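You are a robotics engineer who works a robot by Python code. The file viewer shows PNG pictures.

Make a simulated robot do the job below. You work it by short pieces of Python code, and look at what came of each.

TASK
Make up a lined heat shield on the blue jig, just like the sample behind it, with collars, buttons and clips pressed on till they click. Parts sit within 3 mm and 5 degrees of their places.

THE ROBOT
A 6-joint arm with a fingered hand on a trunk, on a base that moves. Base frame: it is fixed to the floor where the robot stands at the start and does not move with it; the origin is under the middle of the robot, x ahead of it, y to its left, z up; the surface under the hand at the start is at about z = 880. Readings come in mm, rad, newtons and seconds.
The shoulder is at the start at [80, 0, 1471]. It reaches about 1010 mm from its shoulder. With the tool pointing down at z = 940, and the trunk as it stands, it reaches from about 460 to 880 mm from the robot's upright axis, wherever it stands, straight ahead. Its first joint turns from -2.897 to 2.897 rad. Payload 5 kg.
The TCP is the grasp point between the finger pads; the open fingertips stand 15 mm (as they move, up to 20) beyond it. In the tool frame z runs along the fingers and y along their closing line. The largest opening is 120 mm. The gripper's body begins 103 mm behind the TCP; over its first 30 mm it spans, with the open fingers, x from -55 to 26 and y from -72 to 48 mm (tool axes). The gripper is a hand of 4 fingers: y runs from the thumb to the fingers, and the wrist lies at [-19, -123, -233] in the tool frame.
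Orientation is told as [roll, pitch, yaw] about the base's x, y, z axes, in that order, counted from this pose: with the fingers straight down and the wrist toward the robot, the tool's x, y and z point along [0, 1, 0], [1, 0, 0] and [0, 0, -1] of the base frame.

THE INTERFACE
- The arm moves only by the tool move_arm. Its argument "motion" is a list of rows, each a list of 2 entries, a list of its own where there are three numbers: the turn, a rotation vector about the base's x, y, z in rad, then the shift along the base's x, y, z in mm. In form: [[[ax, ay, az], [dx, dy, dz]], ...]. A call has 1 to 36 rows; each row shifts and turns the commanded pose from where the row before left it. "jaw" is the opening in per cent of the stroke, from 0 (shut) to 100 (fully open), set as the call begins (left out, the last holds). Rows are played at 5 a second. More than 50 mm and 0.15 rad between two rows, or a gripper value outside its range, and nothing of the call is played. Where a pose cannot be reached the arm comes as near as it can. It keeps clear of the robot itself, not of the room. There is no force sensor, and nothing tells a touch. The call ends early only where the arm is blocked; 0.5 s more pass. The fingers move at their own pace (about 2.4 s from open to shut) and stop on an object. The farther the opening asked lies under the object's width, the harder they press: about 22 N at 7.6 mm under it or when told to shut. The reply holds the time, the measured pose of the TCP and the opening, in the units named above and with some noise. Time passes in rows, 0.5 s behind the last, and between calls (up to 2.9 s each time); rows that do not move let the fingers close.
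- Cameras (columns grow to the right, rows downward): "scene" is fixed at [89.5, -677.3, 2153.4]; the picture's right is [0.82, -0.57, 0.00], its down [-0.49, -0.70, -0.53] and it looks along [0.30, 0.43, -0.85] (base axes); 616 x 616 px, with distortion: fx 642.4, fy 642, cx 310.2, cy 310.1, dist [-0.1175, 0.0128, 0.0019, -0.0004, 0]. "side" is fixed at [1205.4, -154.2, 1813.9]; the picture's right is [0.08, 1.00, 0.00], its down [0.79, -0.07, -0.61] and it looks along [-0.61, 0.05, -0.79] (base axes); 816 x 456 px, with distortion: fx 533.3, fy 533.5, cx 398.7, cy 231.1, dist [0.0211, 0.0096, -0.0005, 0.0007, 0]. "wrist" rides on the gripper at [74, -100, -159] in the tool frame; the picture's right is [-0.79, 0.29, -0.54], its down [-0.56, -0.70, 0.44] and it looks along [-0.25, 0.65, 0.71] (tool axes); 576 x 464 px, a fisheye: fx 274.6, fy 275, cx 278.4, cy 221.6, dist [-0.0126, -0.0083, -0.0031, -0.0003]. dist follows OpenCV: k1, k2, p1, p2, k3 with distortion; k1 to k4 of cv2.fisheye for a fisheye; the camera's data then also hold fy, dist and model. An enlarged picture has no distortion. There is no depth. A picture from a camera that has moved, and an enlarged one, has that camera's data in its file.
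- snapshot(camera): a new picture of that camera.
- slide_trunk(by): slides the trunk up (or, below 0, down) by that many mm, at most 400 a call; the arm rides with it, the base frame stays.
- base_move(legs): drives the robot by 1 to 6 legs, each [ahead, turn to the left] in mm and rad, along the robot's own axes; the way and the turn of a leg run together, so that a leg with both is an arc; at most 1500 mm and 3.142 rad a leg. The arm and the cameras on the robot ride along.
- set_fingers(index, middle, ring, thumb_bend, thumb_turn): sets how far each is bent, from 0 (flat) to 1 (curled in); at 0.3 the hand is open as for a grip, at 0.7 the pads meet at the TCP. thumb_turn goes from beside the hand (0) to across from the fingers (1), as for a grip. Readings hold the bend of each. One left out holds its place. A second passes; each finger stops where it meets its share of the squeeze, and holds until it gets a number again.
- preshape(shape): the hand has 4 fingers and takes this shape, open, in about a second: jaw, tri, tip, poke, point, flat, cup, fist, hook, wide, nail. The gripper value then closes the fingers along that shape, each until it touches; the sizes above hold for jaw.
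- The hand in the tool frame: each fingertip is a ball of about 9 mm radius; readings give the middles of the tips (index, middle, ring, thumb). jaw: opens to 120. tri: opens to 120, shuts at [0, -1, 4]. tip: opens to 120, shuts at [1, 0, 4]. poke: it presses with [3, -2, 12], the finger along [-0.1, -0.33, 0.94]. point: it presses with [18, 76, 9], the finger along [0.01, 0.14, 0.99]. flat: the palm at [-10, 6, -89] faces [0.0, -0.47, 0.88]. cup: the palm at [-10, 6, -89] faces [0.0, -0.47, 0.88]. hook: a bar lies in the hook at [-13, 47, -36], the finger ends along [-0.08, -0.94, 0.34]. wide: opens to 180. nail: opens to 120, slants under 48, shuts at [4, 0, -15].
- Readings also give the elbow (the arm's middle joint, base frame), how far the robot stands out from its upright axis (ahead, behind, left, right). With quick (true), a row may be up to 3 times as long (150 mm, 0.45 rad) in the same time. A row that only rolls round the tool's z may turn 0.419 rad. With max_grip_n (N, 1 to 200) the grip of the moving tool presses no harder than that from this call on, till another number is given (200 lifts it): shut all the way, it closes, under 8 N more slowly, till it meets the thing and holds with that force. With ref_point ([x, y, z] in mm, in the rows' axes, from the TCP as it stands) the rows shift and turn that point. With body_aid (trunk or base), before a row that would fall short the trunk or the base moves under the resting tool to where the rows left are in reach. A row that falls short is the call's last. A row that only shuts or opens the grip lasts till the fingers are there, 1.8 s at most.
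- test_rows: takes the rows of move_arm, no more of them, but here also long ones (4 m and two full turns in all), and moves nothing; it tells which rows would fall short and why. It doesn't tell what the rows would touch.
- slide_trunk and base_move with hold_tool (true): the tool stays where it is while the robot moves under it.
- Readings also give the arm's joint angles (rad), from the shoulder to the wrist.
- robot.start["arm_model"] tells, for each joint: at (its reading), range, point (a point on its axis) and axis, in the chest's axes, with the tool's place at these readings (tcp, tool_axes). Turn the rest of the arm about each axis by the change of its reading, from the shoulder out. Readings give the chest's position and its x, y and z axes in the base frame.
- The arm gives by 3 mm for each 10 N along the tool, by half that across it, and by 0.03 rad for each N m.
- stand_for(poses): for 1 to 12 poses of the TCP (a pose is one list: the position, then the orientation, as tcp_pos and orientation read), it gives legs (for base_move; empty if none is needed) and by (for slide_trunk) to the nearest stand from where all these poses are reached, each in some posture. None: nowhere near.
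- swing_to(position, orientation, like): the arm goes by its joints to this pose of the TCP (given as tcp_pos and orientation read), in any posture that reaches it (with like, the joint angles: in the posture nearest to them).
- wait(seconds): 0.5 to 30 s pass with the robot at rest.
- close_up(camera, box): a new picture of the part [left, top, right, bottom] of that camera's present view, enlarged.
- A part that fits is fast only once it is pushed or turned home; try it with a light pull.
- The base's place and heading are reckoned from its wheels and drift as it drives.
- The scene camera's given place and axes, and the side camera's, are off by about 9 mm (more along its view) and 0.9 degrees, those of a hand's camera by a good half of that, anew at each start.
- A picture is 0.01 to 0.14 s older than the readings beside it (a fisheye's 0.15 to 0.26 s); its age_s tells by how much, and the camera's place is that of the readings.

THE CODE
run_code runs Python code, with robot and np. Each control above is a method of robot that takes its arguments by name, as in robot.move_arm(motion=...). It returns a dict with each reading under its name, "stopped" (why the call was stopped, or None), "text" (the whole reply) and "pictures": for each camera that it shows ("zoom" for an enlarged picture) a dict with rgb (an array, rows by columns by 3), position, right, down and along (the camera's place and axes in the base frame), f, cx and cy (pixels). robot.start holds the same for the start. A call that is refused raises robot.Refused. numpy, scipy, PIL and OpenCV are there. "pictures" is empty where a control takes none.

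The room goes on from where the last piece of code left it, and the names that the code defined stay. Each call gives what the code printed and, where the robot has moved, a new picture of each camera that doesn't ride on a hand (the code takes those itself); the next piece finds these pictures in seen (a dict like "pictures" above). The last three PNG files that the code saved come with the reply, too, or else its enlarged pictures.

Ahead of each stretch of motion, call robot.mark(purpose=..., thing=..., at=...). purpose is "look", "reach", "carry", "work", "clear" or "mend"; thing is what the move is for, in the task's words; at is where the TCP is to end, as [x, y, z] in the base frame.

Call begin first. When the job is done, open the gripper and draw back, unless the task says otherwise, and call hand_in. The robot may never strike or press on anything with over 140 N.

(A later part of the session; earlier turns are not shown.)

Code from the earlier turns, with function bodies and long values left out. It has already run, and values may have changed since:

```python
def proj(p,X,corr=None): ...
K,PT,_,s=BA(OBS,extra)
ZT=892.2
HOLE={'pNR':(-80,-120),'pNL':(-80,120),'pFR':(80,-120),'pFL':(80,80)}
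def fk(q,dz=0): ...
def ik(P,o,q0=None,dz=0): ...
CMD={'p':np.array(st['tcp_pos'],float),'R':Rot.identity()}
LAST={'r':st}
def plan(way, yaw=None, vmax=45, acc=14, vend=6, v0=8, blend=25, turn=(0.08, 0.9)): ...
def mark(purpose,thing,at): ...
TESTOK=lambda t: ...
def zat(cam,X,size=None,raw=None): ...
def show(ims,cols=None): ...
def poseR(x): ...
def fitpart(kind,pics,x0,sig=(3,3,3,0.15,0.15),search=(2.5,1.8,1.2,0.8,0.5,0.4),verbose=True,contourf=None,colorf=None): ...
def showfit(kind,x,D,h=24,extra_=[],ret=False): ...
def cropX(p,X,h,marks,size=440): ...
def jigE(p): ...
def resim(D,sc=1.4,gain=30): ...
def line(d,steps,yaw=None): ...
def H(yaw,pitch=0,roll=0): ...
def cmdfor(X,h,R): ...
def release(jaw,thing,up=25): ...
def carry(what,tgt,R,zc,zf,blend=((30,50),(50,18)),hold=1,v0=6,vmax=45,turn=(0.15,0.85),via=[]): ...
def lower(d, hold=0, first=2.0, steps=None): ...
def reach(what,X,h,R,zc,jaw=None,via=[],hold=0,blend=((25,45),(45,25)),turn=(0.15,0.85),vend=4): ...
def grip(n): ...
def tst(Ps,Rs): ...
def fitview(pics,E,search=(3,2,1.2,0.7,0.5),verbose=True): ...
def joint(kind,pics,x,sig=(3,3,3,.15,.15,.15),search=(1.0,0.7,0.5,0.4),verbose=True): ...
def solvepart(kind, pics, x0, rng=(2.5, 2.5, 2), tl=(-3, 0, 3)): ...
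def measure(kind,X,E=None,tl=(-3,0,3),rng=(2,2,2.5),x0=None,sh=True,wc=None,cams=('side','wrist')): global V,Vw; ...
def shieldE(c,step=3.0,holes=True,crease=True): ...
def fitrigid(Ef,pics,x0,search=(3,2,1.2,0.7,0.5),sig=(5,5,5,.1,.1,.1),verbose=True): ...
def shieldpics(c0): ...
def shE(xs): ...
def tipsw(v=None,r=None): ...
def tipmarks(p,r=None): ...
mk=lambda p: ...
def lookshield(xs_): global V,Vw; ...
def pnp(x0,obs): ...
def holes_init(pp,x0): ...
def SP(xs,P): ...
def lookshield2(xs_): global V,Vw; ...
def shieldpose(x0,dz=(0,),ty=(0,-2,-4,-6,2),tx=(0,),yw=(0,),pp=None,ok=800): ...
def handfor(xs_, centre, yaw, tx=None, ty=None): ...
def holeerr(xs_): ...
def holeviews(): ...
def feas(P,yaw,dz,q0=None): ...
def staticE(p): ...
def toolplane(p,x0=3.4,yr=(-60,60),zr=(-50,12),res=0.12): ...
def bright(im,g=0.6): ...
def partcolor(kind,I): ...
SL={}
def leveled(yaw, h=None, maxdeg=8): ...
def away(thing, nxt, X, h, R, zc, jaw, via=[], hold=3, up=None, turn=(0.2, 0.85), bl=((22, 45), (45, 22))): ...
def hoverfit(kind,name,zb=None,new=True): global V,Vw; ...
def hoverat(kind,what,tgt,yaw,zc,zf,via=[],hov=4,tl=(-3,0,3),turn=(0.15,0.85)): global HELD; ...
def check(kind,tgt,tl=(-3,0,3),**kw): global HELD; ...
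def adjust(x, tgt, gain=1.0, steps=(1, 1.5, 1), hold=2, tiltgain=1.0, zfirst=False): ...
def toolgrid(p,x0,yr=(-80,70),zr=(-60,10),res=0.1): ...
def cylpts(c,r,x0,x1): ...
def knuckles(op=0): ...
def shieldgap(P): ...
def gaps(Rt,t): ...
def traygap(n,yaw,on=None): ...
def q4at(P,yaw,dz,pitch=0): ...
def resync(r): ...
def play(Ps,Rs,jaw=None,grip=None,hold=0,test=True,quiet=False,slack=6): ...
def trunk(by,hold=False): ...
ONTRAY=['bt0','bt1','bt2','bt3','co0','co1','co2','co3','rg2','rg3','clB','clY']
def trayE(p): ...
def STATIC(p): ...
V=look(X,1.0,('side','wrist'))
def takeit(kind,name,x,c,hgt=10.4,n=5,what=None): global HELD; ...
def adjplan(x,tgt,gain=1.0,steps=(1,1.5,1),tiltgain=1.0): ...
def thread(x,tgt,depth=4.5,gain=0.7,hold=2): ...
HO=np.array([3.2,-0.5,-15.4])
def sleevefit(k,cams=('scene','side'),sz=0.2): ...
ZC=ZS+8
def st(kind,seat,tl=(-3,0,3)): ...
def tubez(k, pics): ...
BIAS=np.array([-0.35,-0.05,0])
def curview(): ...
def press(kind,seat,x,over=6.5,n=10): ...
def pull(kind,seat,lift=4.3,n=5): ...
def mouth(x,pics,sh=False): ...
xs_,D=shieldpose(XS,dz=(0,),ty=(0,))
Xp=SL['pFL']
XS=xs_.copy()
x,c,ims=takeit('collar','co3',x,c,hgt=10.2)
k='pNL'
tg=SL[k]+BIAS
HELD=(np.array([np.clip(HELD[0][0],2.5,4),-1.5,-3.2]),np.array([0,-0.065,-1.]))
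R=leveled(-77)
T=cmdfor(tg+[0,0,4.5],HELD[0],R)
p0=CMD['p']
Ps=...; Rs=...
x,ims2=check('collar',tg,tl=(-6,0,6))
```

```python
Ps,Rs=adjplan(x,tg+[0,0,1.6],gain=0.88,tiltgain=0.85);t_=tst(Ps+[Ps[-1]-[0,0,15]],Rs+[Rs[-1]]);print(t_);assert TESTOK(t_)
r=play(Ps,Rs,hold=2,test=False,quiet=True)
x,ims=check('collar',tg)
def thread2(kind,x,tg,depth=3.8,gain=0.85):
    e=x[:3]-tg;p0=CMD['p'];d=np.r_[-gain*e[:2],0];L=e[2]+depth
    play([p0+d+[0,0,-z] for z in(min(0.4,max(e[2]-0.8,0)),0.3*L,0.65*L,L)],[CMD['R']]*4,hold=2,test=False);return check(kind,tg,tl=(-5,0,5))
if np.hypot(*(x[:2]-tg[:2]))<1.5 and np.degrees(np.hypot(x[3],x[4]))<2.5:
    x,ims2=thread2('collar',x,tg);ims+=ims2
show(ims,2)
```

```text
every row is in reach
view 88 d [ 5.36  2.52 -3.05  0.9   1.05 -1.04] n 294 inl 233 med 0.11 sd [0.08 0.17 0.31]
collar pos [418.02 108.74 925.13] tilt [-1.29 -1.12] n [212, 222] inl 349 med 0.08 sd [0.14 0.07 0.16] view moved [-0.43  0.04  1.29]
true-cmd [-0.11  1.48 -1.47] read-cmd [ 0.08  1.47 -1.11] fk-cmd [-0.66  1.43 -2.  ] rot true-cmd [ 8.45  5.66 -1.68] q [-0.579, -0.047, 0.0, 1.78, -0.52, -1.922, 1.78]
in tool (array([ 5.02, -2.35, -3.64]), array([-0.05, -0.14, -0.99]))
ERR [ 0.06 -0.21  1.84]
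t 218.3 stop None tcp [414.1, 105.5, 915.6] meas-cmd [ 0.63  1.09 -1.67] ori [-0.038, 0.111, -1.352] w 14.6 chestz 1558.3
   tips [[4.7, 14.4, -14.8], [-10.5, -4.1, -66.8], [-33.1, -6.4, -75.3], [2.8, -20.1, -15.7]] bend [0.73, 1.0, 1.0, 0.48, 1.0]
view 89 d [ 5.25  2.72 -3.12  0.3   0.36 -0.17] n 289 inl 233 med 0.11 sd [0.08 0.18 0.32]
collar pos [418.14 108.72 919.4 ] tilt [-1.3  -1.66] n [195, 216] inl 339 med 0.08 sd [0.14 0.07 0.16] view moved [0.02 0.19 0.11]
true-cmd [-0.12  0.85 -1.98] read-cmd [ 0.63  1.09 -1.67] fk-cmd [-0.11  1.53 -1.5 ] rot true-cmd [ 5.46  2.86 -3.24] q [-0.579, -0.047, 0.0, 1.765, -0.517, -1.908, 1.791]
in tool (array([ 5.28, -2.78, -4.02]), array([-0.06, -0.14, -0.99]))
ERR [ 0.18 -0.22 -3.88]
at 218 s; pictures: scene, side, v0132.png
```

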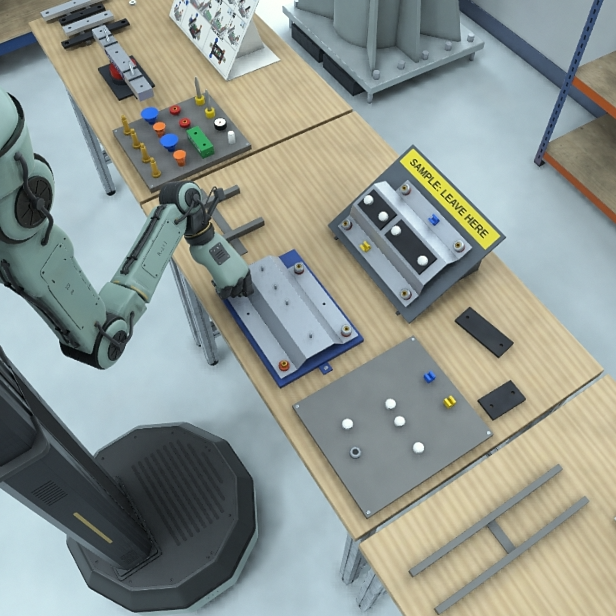

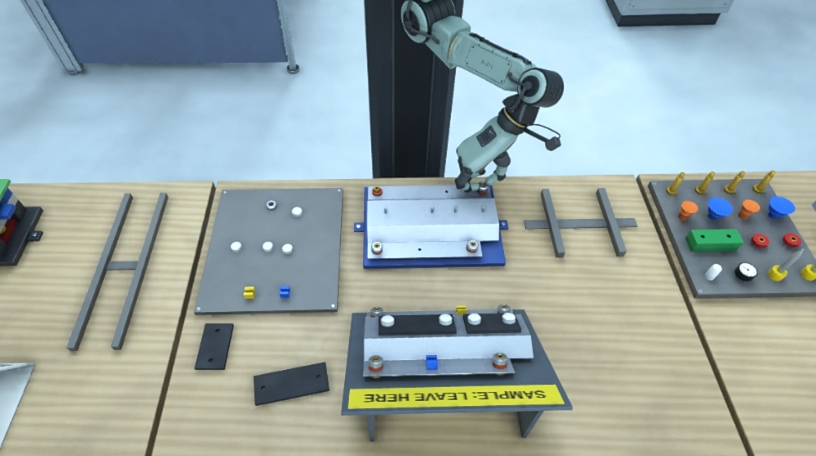

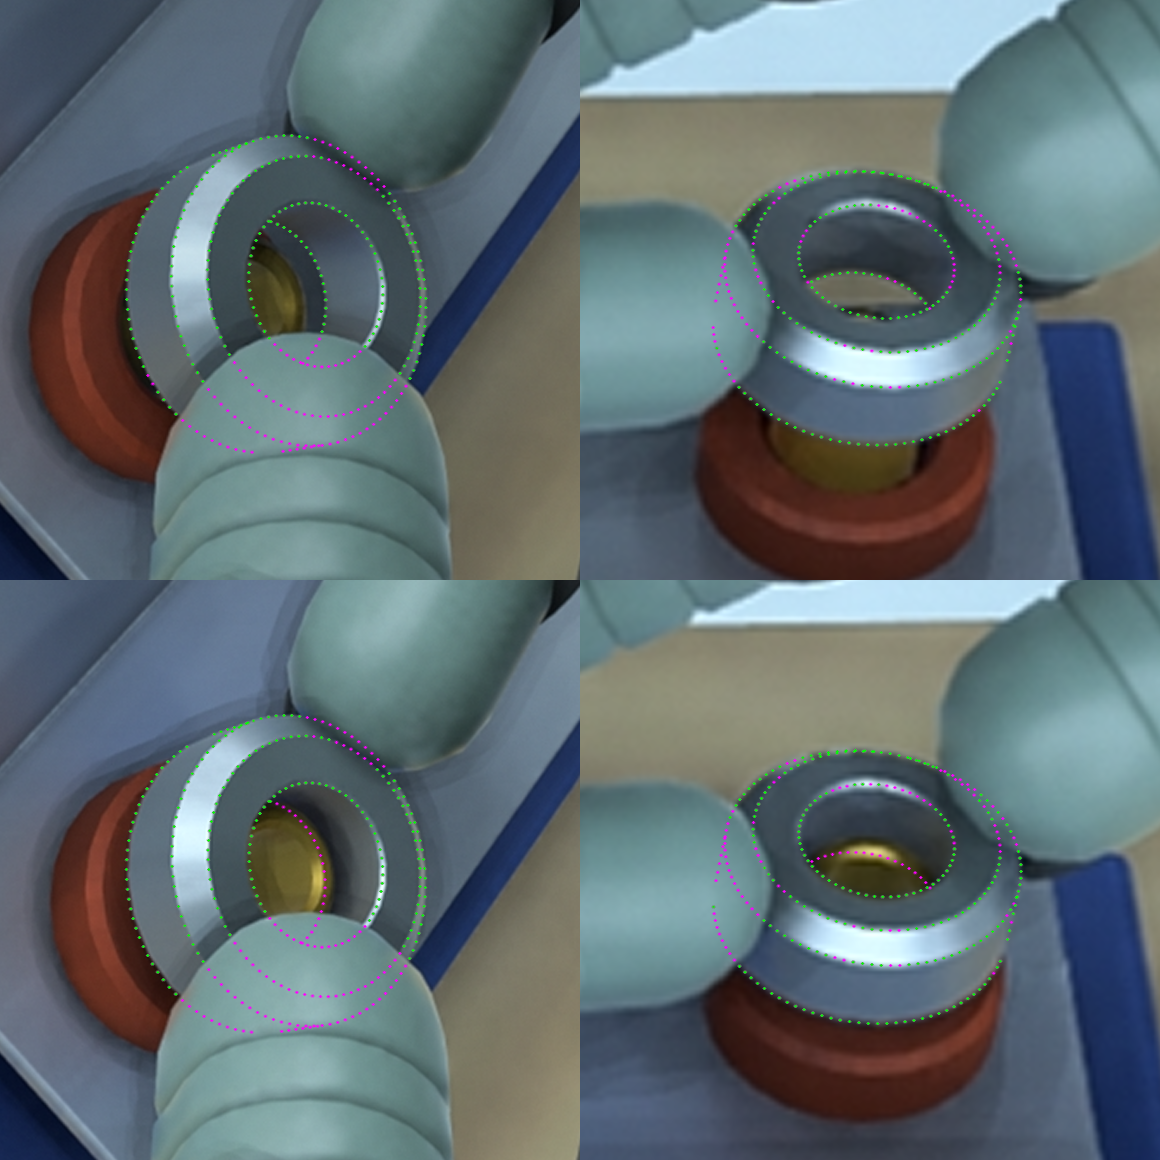

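```python
seat=np.r_[tg[:2],ZC];mark('work','steel collar',CMD['p']+[0,0,-5.3])
x,ims=press('collar',seat,x,over=7.0);ims+=mouth(x,[V['wrist'],V['side']]);show(ims,2)
```

```text
t 219.6 stop None tcp [414.6, 105.9, 910.7] meas-cmd [1.13 1.49 5.56] ori [-0.032, 0.112, -1.351] w 16.3 chestz 1559.8
   tips [[4.7, 14.4, -14.8], [-10.8, -2.1, -70.0], [-32.9, -5.2, -77.4], [2.8, -20.8, -16.9]] bend [0.74, 1.0, 1.0, 0.48, 1.0]
view 90 d [ 7.61  0.02 -3.6   0.25  0.57 -0.64] n 264 inl 197 med 0.1 sd [0.07 0.19 0.33]
collar pos [418.2  108.82 914.58] tilt [-0.05 -0.73] n [190, 210] inl 343 med 0.08 sd [0.14 0.07 0.16] view moved [ 0.08  0.14 -0.14]
true-cmd [0.01 1.12 4.88] read-cmd [1.13 1.49 5.56] fk-cmd [-0.23  1.47  4.51] rot true-cmd [ 7.38 -0.91 -3.79] q [-0.579, -0.049, 0.0, 1.745, -0.513, -1.887, 1.803]
in tool (array([ 5.18, -2.68, -4.46]), array([-0.05, -0.12, -0.99]))
ERR [ 0.23 -0.12  0.43]
>>> gap to seat 0.43 hand dz 6.98 tips [4.7, 14.4, -14.8] [2.8, -20.8, -16.9]
[(49, np.float64(-2.8)), (48, np.float64(-2.6)), (50, np.float64(-1.7)), (49, np.float64(-1.3)), (68, np.float64(-0.7)), (102, np.float64(-0.3)), (103, np.float64(-0.2)), (99, np.float64(-0.1))]
mouth - collar top [ 0.03  0.04 -0.18]
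at 220 s; pictures: scene, side, v0133.png
```

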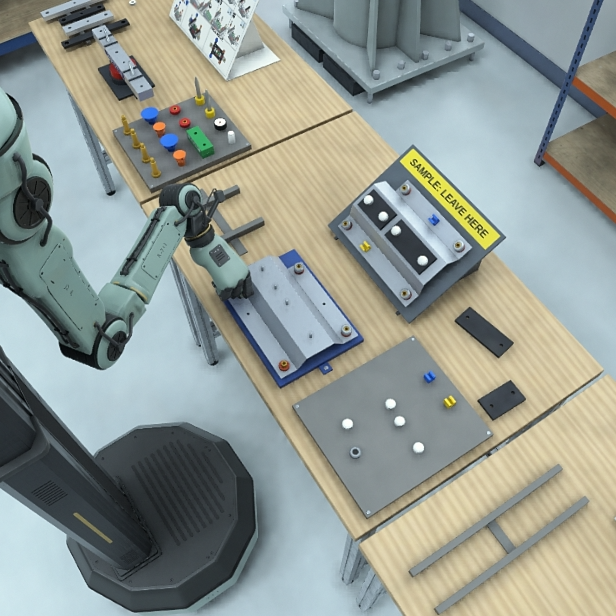

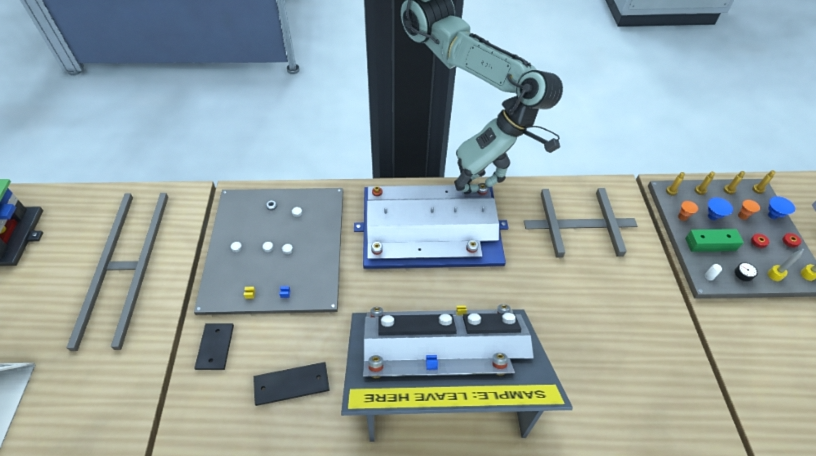

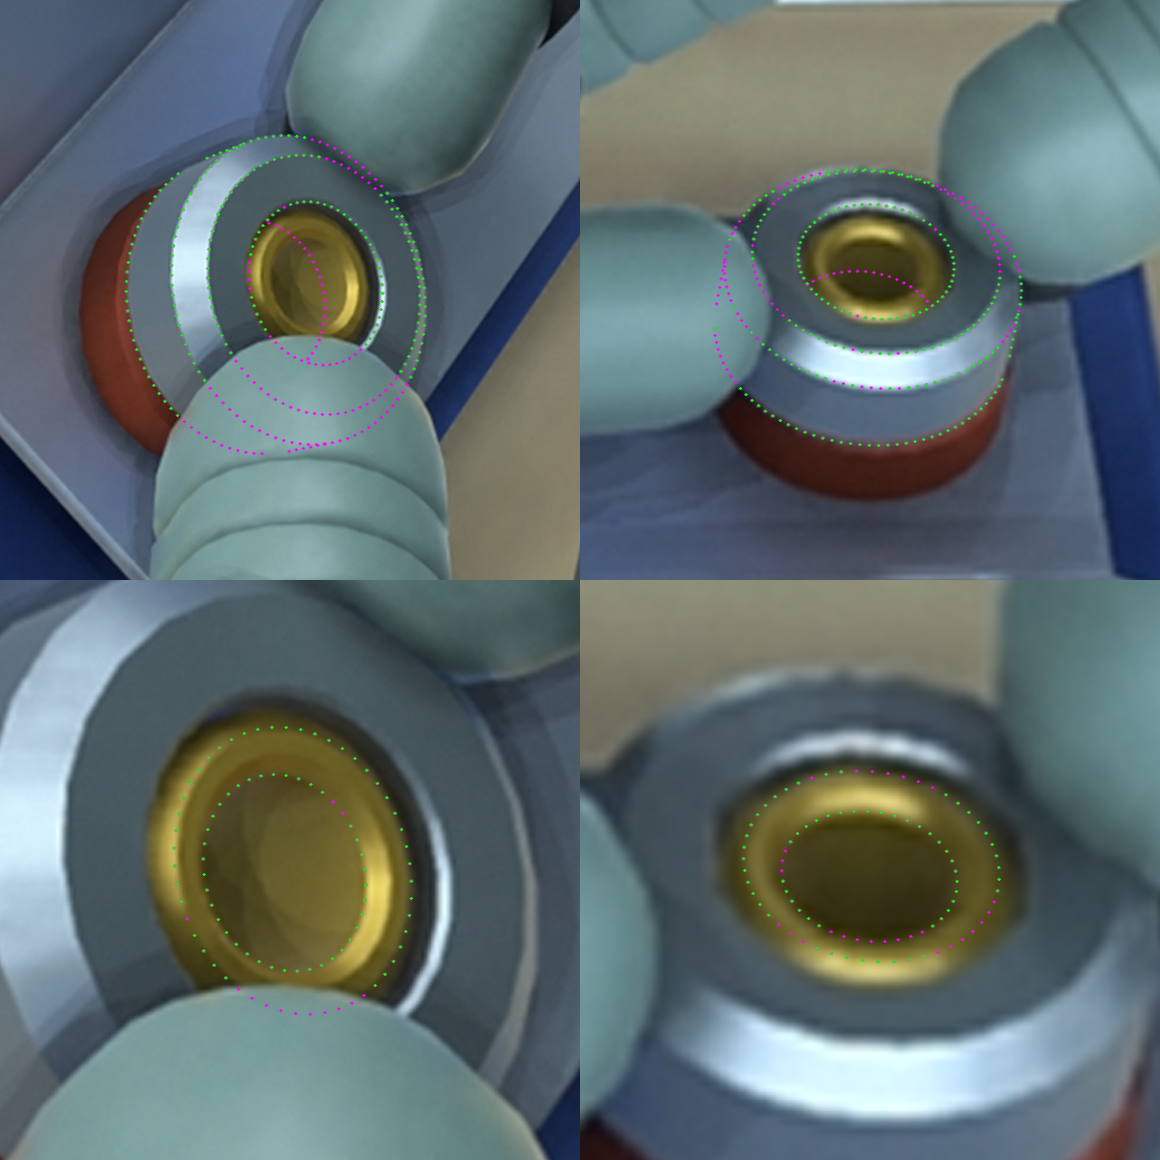

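```python
x,ims=pull('collar',seat,lift=4.2);ims+=mouth(x,[V['wrist'],V['side']]);show(ims,2)
xs_,D=shieldpose(XS,dz=(0,),ty=(0,));print('corner rise',SP(xs_,(*HOLE[k],0))-SP(XS,(*HOLE[k],0)))
```

```text
t 221.3 stop None tcp [413.4, 105.8, 913.2] meas-cmd [-0.07  1.39 -3.11] ori [-0.037, 0.112, -1.353] w 14.0 chestz 1559.6
   tips [[4.7, 14.4, -14.8], [-10.5, -3.2, -68.1], [-32.9, -5.2, -77.4], [2.0, -20.1, -15.9]] bend [0.74, 1.0, 1.0, 0.48, 1.0]
view 91 d [ 5.3  -3.57 -5.88  0.05  0.98 -2.33] n 291 inl 219 med 0.14 sd [0.08 0.2  0.33]
collar pos [417.66 109.28 916.38] tilt [-0.47 -0.17] n [190, 211] inl 326 med 0.09 sd [0.15 0.08 0.16] view moved [-0.31  0.25  1.08]
true-cmd [-0.88  1.61 -3.67] read-cmd [-0.07  1.39 -3.11] fk-cmd [-1.12  1.43 -1.23] rot true-cmd [ 7.68 -0.32 -5.24] q [-0.581, -0.049, 0.0, 1.761, -0.517, -1.904, 1.794]
in tool (array([ 5.53, -2.49, -3.67]), array([-0.03, -0.12, -0.99]))
ERR [-0.31  0.33  2.23]
>>> gap to seat 2.23 hand dz -1.57 tips [4.7, 14.4, -14.8] [2.0, -20.1, -15.9]
[(43, np.float64(-2.9)), (54, np.float64(-2.6)), (54, np.float64(-1.8)), (52, np.float64(-1.3)), (85, np.float64(-0.5)), (101, np.float64(-0.3)), (99, np.float64(-0.2)), (59, np.float64(0.2))]
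mouth - collar top [ 0.05  0.1  -0.26]
pose [490.59 -15.87 907.36] [ 0.13  0.67 -3.06] n [342, 306, 501] inl 876 med 0.13 sd [0.03 0.04 0.05] [0.03 0.03 0.02]
score 794
corner rise [-0.27 -0.14  2.35]
at 221 s; pictures: scene, side, v0134.png
```

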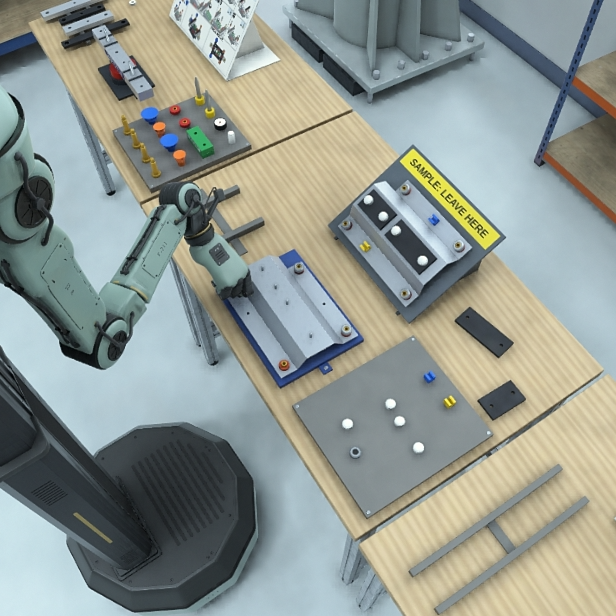

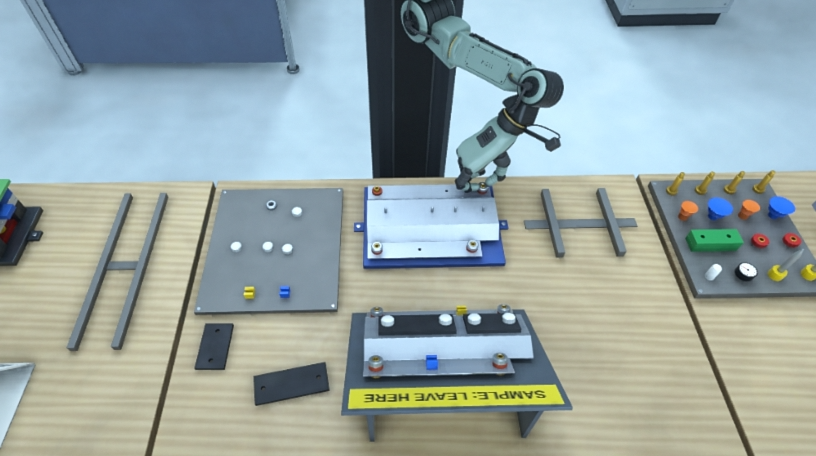

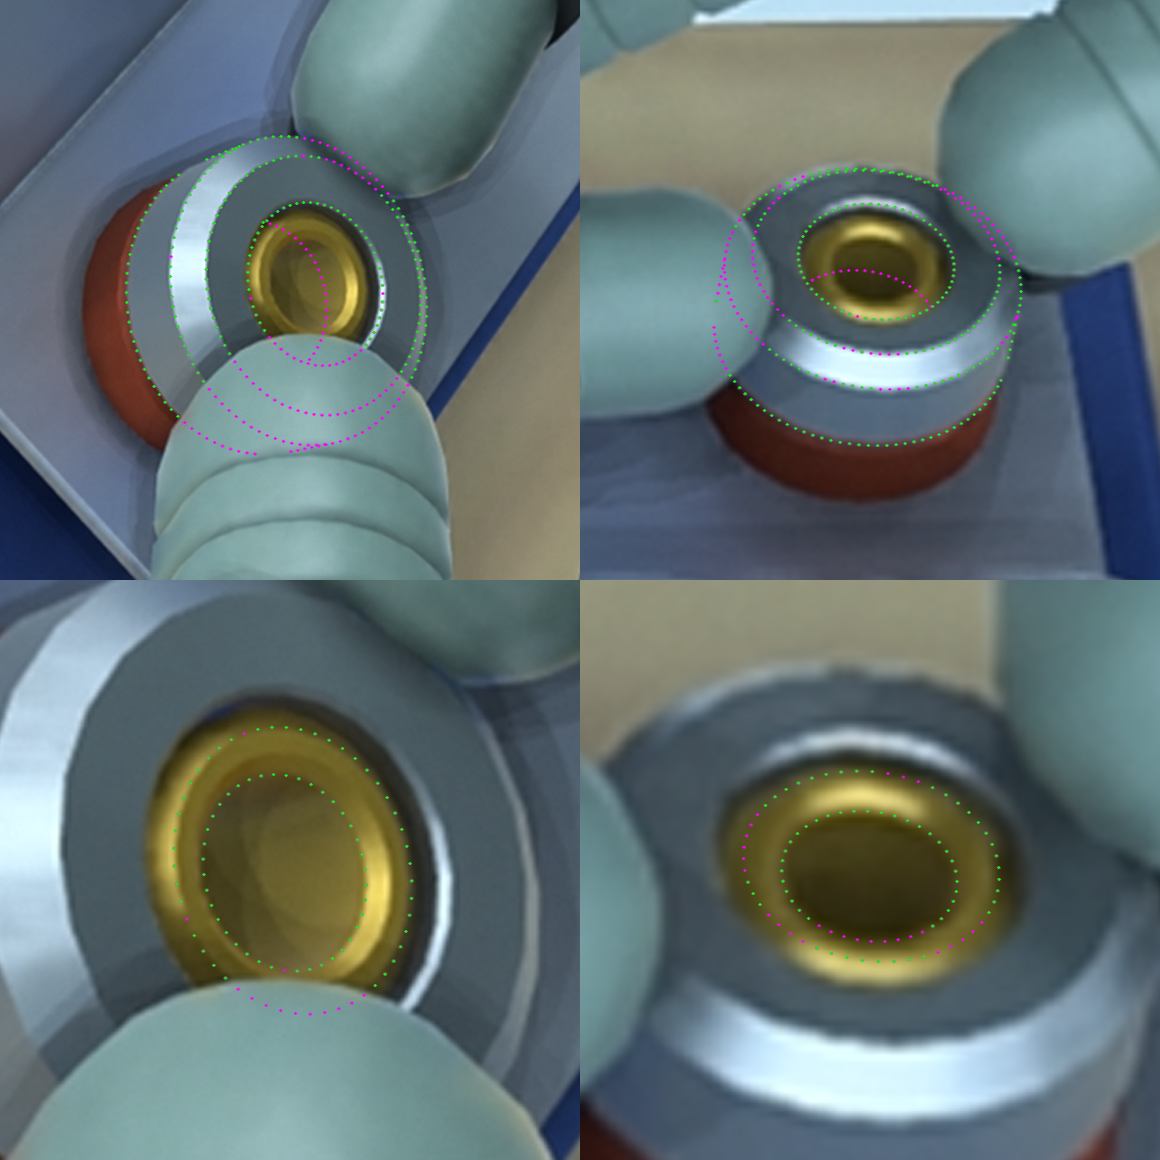

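```python
r=play(*line([0,0,-3.4],[2,1.4]),test=False,quiet=True)
R=H(-72,0.5);SKIP={'co2'}
r=away('steel collar','steel collar',np.r_[PT['co2'][:2],ZT+10.2+8],HO,R,943,27,via=[[440,-110,946]],turn=(0.15,0.9),bl=((15,45),(40,22)))
x,c,ims=hoverfit('collar','co2')
xs_,D=shieldpose(XS,dz=(0,),ty=(0,));print(xs_[:3]-XS[:3],np.degrees(xs_[3:]-XS[3:]))
Xp=SL['pNL'];show(ims+[cropX(zat(cam,Xp),Xp-[0,0,8],24,[],580) for cam in('scene',)])
```

```text
view 92 d [ 4.56  2.42  2.6  -0.22  0.14  0.42] n 211 inl 179 med 0.1 sd [0.09 0.17 0.24]
collar pos [ 414.72 -370.47  892.18] tilt deg [ 0.02 -0.02] n [269] inl 210 med 0.09 sd [0.04 0.04 0.01] [0.11 0.11]
collar pos [ 414.74 -370.46  892.18] tilt [ 0.11 -0.08] n [264, 267] inl 446 med 0.08 sd [0.05 0.04 0.02] view moved [-0.05  0.11  0.32]
true-cmd [-1.   0.8 -0.9] read-cmd [-0.53  2.12 -0.88] fk-cmd [-1.62  1.58  0.91] rot true-cmd [4.6  4.32 1.89] q [0.756, 0.002, 0.0, 1.623, -0.333, -1.077, 0.574]
pinch - part [-0.02  0.61 19.4 ] tips [3.9, 26.3, -13.9] [3.5, -26.4, -17.0]
pose [490.69 -15.88 906.17] [-0.   -0.04 -3.12] n [293, 349, 523] inl 875 med 0.15 sd [0.03 0.04 0.05] [0.03 0.03 0.02]
score 785
[-0.04 -0.07 -0.02] [ 0.02 -0.03 -0.01]
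at 228 s; pictures: scene, side, v0135.png
```

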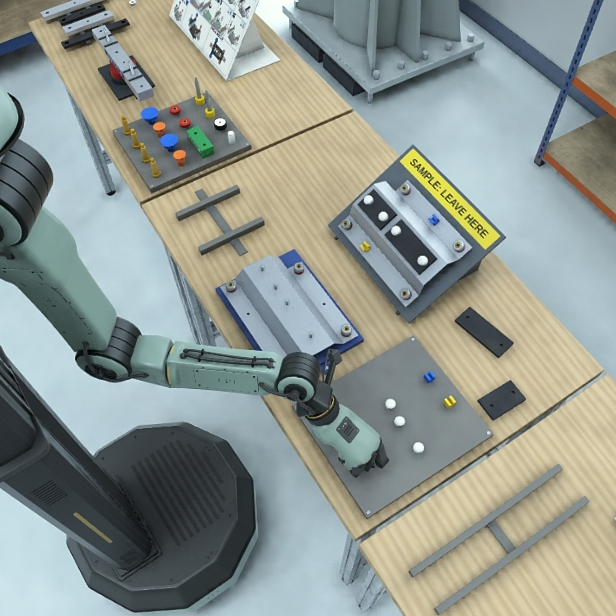

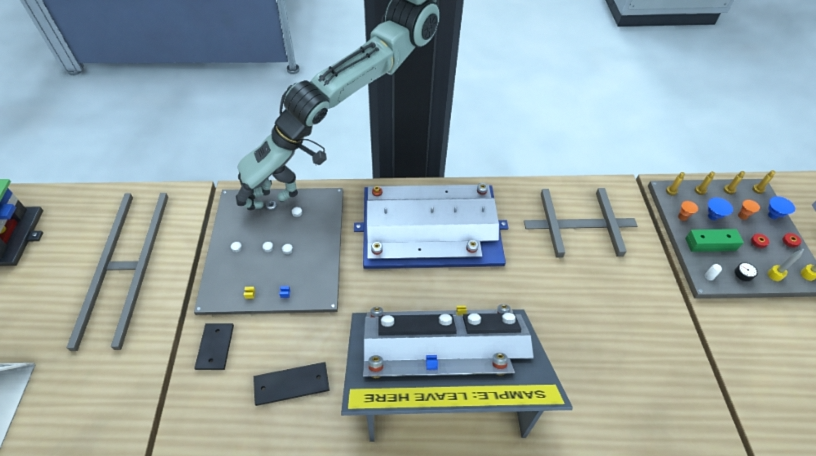

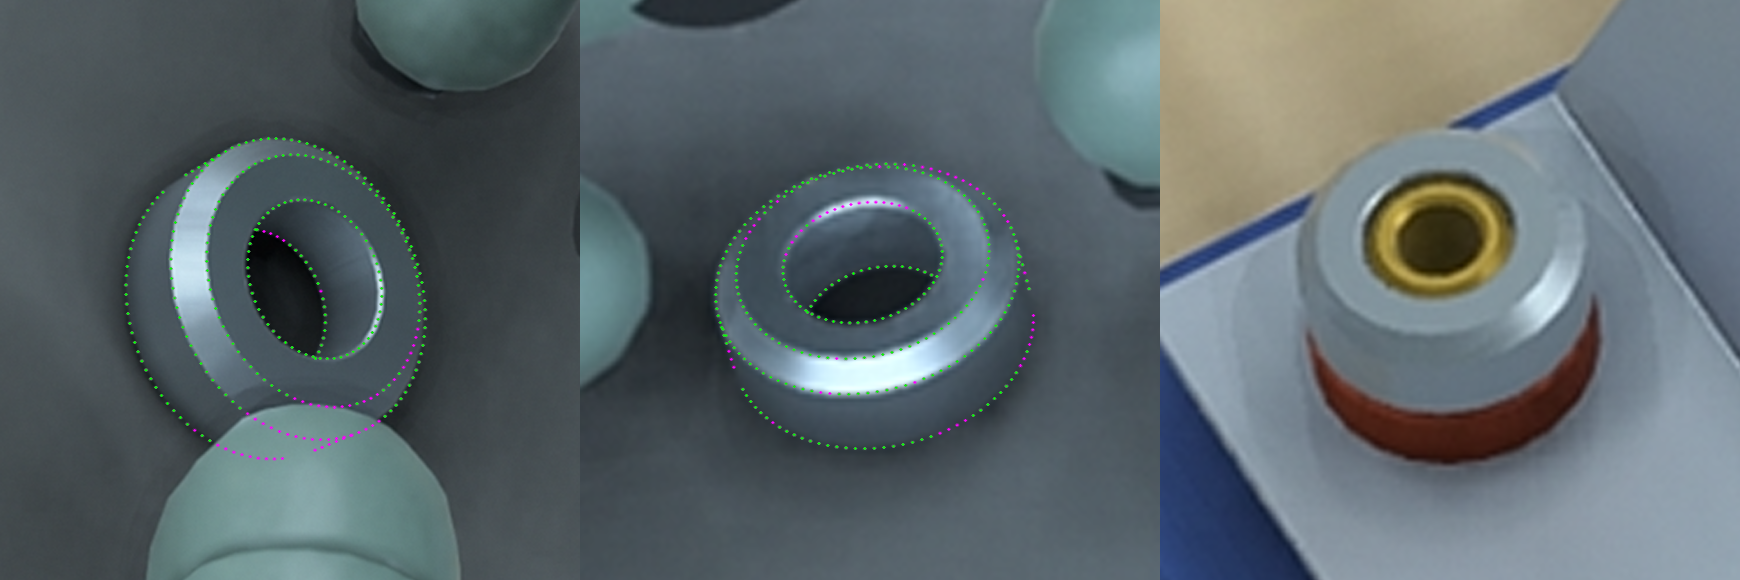

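```python
XS=xs_.copy()
x,c,ims=takeit('collar','co2',x,c,hgt=10.2);assert LAST['r']['width']<20
ONTRAY.remove('co2');SKIP=set()
k='pNR';SL[k],_=sleevefit(k,sz=0.05);tg=SL[k]+BIAS
HELD=(np.array([np.clip(HELD[0][0]+0.4,2.5,4.5),-1.8,-3.4]),np.array([-0.01,-0.08,-1.]))
x,ims2=hoverat('collar','steel collar',tg,-82,946,ZC,hov=4.5,tl=(-6,0,6),turn=(0.1,0.7));show(ims+ims2,2)
```

```text
down [ 0.02 -0.46 -9.2 ]
t 228.6 stop None tcp [411.6, -370.4, 887.9] meas-cmd [-1.15  1.98  0.02] ori [-0.008, 0.012, -1.254] w 32.1 chestz 1559.6
   tips [[3.9, 26.3, -13.9], [-12.8, -4.9, -56.1], [-33.6, -7.6, -65.1], [3.5, -26.4, -17.0]] bend [0.7, 0.93, 0.95, 0.48, 1.0]
view 93 d [ 1.67  3.57  2.84 -0.07 -0.36  0.53] n 203 inl 190 med 0.08 sd [0.08 0.17 0.23]
collar pos [ 414.7  -370.47  892.18] tilt deg [ 0.01 -0.02] n [277] inl 219 med 0.1 sd [0.04 0.04 0.01] [0.11 0.11]
collar pos [ 414.72 -370.46  892.18] tilt [ 0.1  -0.07] n [290, 274] inl 484 med 0.08 sd [0.04 0.04 0.02] view moved [-0.12  0.24  0.31]
true-cmd [-1.07  0.4  -0.47] read-cmd [-1.15  1.98  0.02] fk-cmd [-2.43  1.04 -0.15] rot true-cmd [1.83 5.14 1.72] q [0.759, 0.005, 0.0, 1.59, -0.337, -1.049, 0.581]
pinch - part [-0.04 -0.21 10.62] tips [3.9, 26.3, -13.9] [3.5, -26.4, -17.0]
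tool err [-0.11  0.18 -0.42]
t 230.1 stop None tcp [411.1, -371.9, 887.7] meas-cmd [-1.65  0.48 -0.18] ori [-0.005, 0.01, -1.255] w 17.2 chestz 1559.6
   tips [[3.4, 16.0, -15.3], [-11.3, -5.2, -63.5], [-33.0, -8.0, -71.9], [2.6, -19.2, -16.9]] bend [0.73, 0.97, 0.98, 0.48, 1.0]
view 94 d [1.02 2.64 2.53 0.08 0.07 0.99] n 204 inl 185 med 0.08 sd [0.09 0.18 0.25]
collar pos [ 414.58 -369.21  892.14] tilt [ 0.16 -0.23] n [208, 232] inl 359 med 0.09 sd [0.17 0.08 0.2 ] view moved [-0.09  0.07  0.23]
true-cmd [-1.02  0.28 -0.17] read-cmd [-1.65  0.48 -0.18] fk-cmd [-1.69  1.61  0.55] rot true-cmd [1.26 3.81 2.15] q [0.757, 0.005, 0.0, 1.592, -0.337, -1.051, 0.581]
in tool (array([ 3.6 , -1.9 , -4.42]), array([-0.01, -0.01, -1.  ]))
[[ 420.03 -386.39   10.64]
 [ 399.78 -371.27   59.12]
 [ 378.34 -375.44   67.62]
 [ 408.33 -353.2    12.63]]
tube pos [ 404.74 -130.79  894.28] tilt deg [0.   0.01] n [1, 125] inl 101 med 0.08 sd [0.09 0.07 0.05] [0.11 0.11]
pNR [ 404.75 -130.79  923.28] change [-0.01 -0.26  0.  ]
[ -0.57   4.59 -82.02]
t 233.1 stop None tcp [400.1, -131.5, 925.4] meas-cmd [-1.22  1.61 -0.99] ori [-0.013, 0.083, -1.433] w 15.8 chestz 1559.6
   tips [[4.0, 16.3, -14.2], [-11.3, -4.2, -67.6], [-34.1, -6.8, -76.3], [2.6, -19.2, -16.9]] bend [0.73, 0.99, 1.0, 0.48, 1.0]
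view 95 d [ 2.14  2.98 -2.5  -0.7   0.52  0.35] n 527 inl 366 med 0.14 sd [0.07 0.15 0.13]
collar pos [ 402.98 -130.19  927.07] tilt [6.51 5.3 ] n [211, 237] inl 366 med 0.08 sd [0.17 0.06 0.19] view moved [ 0.03  0.15 -0.01]
true-cmd [-1.57  1.1  -1.34] read-cmd [-1.22  1.61 -0.99] fk-cmd [-2.52  1.18 -1.  ] rot true-cmd [ 2.01  3.01 -2.66] q [0.11, -0.218, 0.0, 1.944, -0.546, -1.585, 1.272]
in tool (array([ 3.42, -1.52, -1.94]), array([ 0.06,  0.04, -1.  ]))
ERR [-1.42  0.65  3.79]
at 233 s; pictures: scene, side, v0136.png
```

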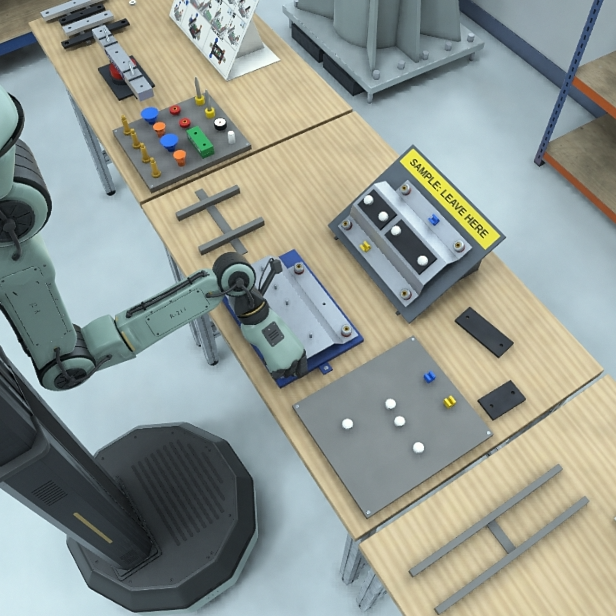

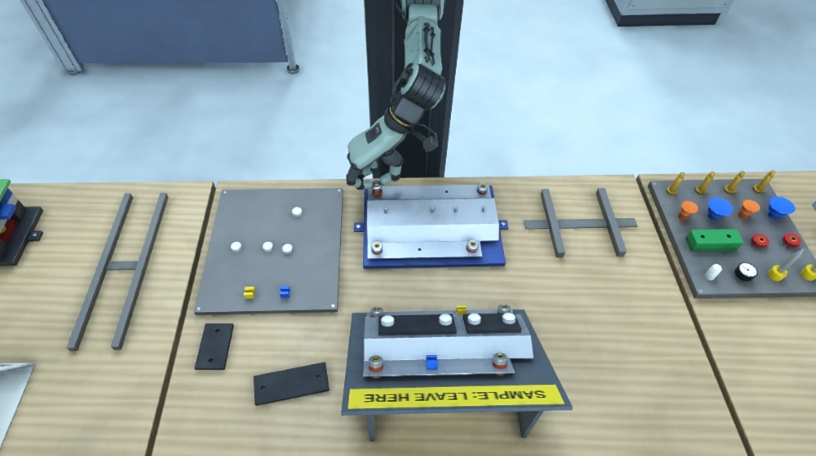

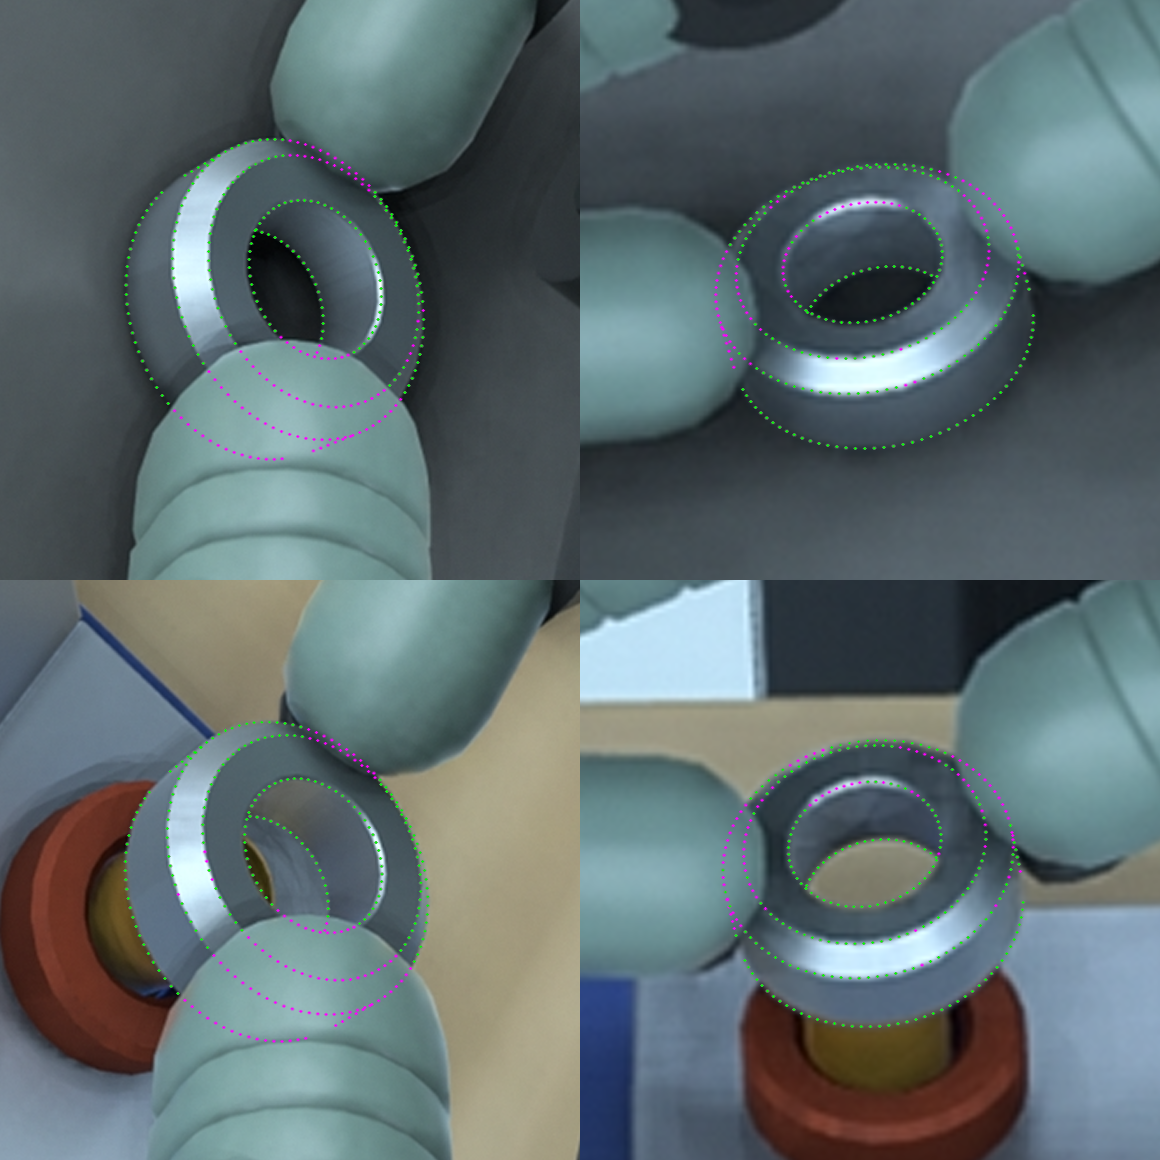

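```python
Ps,Rs=adjplan(x,tg+[0,0,2.2],gain=0.88,tiltgain=0.92,steps=(1,1.5,1.5,1));t_=tst(Ps+[Ps[-1]-[0,0,18]],Rs+[Rs[-1]]);print(t_)
q,c_=ik(Ps[-1],Rs[-1].as_euler('xyz'),LAST['r']['joint angles'],89);print(q.round(2),fk(q,89)[2][3],LAST['r']['elbow']);assert TESTOK(t_)
r=play(Ps,Rs,hold=2,test=False,quiet=True)
x,ims=check('collar',tg)
if np.hypot(*(x[:2]-tg[:2]))<1.5 and np.degrees(np.hypot(x[3],x[4]))<2.5:
    x,ims2=thread2('collar',x,tg);ims+=ims2
show(ims,2)
```

```text
every row is in reach
[ 0.03 -0.27  0.    1.94 -0.66 -1.49  1.41] [   9.43    1.97 1155.88] [27.1, 5.8, 1152.4]
view 96 d [ 5.64  3.88 -3.28  0.35  0.25 -0.34] n 592 inl 439 med 0.16 sd [0.06 0.16 0.12]
collar pos [ 405.5  -131.62  925.07] tilt [0.57 0.55] n [215, 225] inl 345 med 0.07 sd [0.14 0.06 0.16] view moved [-0.18 -0.23  0.2 ]
true-cmd [-0.29  0.18 -1.9 ] read-cmd [ 0.56  0.5  -1.24] fk-cmd [ 0.34  0.04 -0.04] rot true-cmd [ 5.95  4.16 -3.18] q [0.035, -0.265, 0.0, 1.936, -0.656, -1.494, 1.412]
in tool (array([ 3.43, -1.6 , -2.1 ]), array([ 0.06,  0.04, -1.  ]))
ERR [ 1.1  -0.77  1.79]
t 235.7 stop None tcp [402.6, -131.1, 915.7] meas-cmd [ 0.79  2.14 -3.44] ori [0.059, -0.029, -1.432] w 15.7 chestz 1559.6
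   tips [[4.0, 16.3, -14.2], [-11.3, -4.2, -67.6], [-34.1, -6.8, -76.3], [2.6, -19.2, -16.9]] bend [0.73, 0.99, 1.0, 0.48, 1.0]
view 97 d [ 4.75  1.9  -3.55  0.07  0.26  0.17] n 574 inl 388 med 0.13 sd [0.06 0.16 0.12]
collar pos [ 404.13 -130.48  918.38] tilt [-0.75  4.71] n [192, 214] inl 350 med 0.08 sd [0.14 0.07 0.16] view moved [ 0.06  0.18 -0.07]
true-cmd [-0.27  1.   -2.44] read-cmd [ 0.79  2.14 -3.44] fk-cmd [-1.22  0.77 -1.85] rot true-cmd [ 4.58  1.69 -3.66] q [0.03, -0.269, 0.0, 1.918, -0.658, -1.482, 1.426]
in tool (array([ 2.9 , -1.34, -1.55]), array([ 0.14,  0.03, -0.99]))
ERR [-0.27  0.36 -4.91]
at 236 s; pictures: scene, side, v0137.png
```

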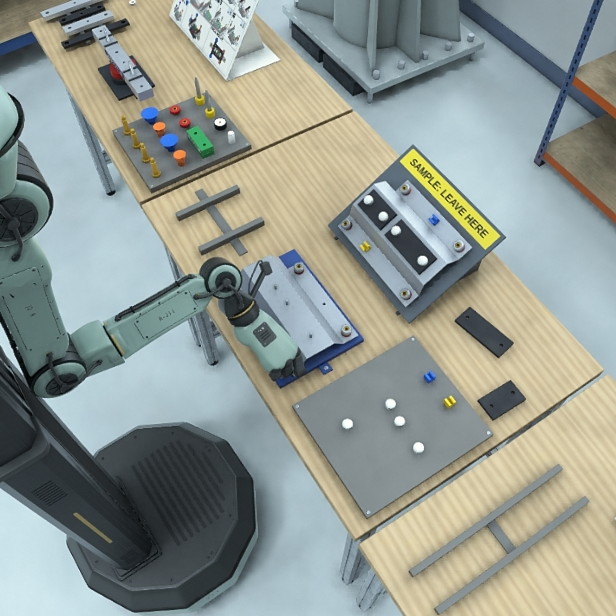

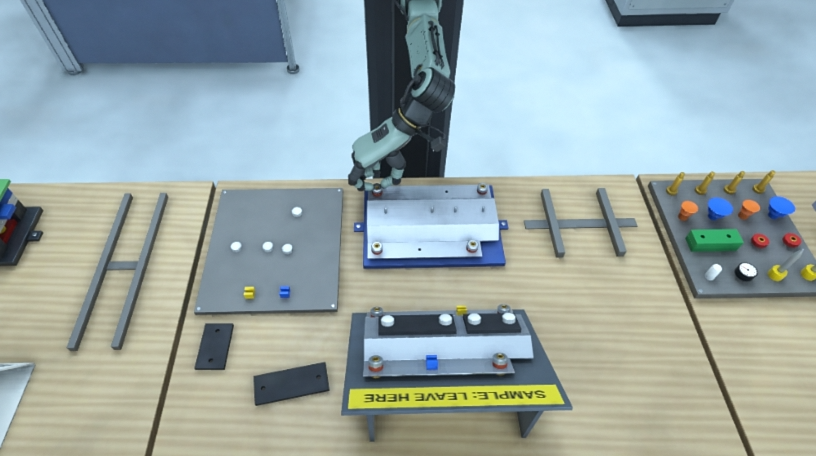

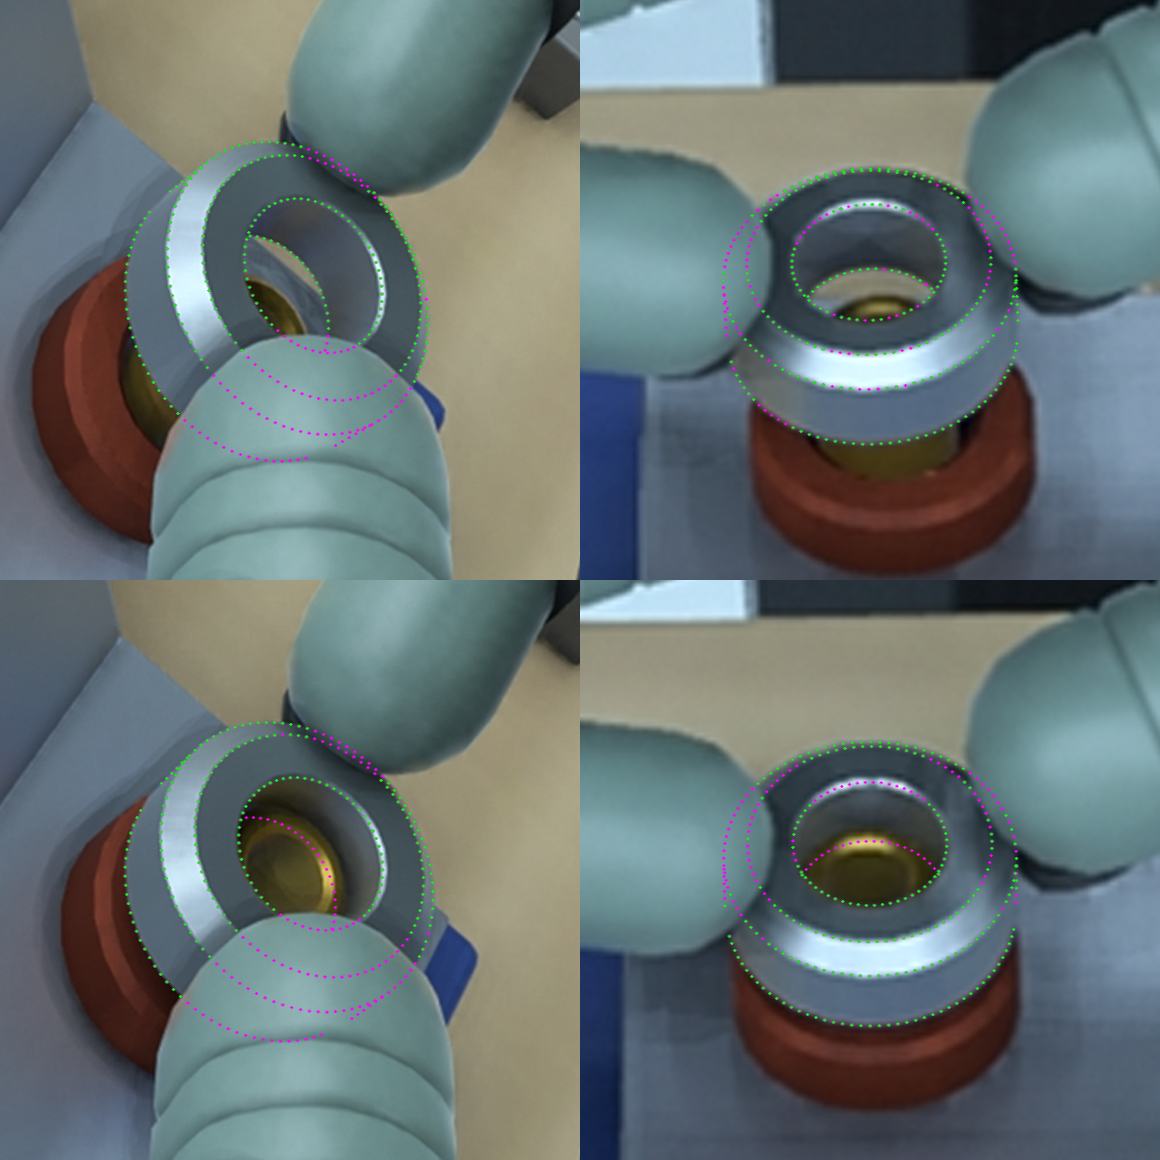

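```python
seat=np.r_[tg[:2],ZC];mark('work','steel collar',CMD['p']+[0,0,-4.3])
p0=CMD['p'];d=x[2]-ZC+7.3
Ps=[p0+[-0.5,-0.25,-z] for z in(1.5,4,6.5,9,d)]
r=play(Ps,[CMD['R']]*5,jaw=0,grip=10,hold=1)
HELD=(HELD[0]+[0.3,0,-1],np.array([0.07,0.04,-1.]))
x,ims=st('collar',seat,tl=(-4,0,4));ims+=mouth(x,[V['wrist'],V['side']]);show(ims,2)
```

```text
t 237.0 stop None tcp [399.8, -132.0, 911.7] meas-cmd [-1.51  1.49  4.09] ori [0.066, -0.031, -1.432] w 16.8 chestz 1559.6
   tips [[6.0, 15.7, -14.9], [-11.1, -2.9, -69.5], [-34.3, -5.6, -77.1], [2.6, -19.2, -16.9]] bend [0.73, 1.0, 1.0, 0.48, 1.0]
view 98 d [ 4.87 -3.82 -3.7   0.54  0.17 -0.27] n 556 inl 388 med 0.15 sd [0.05 0.16 0.12]
collar pos [ 404.65 -130.64  914.33] tilt [ 0.21 -0.43] n [192, 219] inl 350 med 0.07 sd [0.14 0.07 0.16] view moved [-0.    0.09  0.01]
true-cmd [-0.45  0.66  3.93] read-cmd [-1.51  1.49  4.09] fk-cmd [-0.71  1.09  3.59] rot true-cmd [ 4.82 -3.87 -3.78] q [0.031, -0.272, 0.0, 1.902, -0.658, -1.461, 1.44]
in tool (array([ 4.22, -1.57, -2.57]), array([ 0.06,  0.03, -1.  ]))
ERR [0.25 0.21 0.18]
>>> gap to seat 0.18 hand dz 6.03 tips [6.0, 15.7, -14.9] [2.6, -19.2, -16.9]
[(42, np.float64(-3.1)), (44, np.float64(-2.7)), (54, np.float64(-1.8)), (70, np.float64(-1.2)), (62, np.float64(-0.8)), (104, np.float64(-0.3)), (105, np.float64(-0.2)), (101, np.float64(-0.1))]
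mouth - collar top [ 0.02 -0.   -0.21]
at 237 s; pictures: scene, side, v0138.png
```

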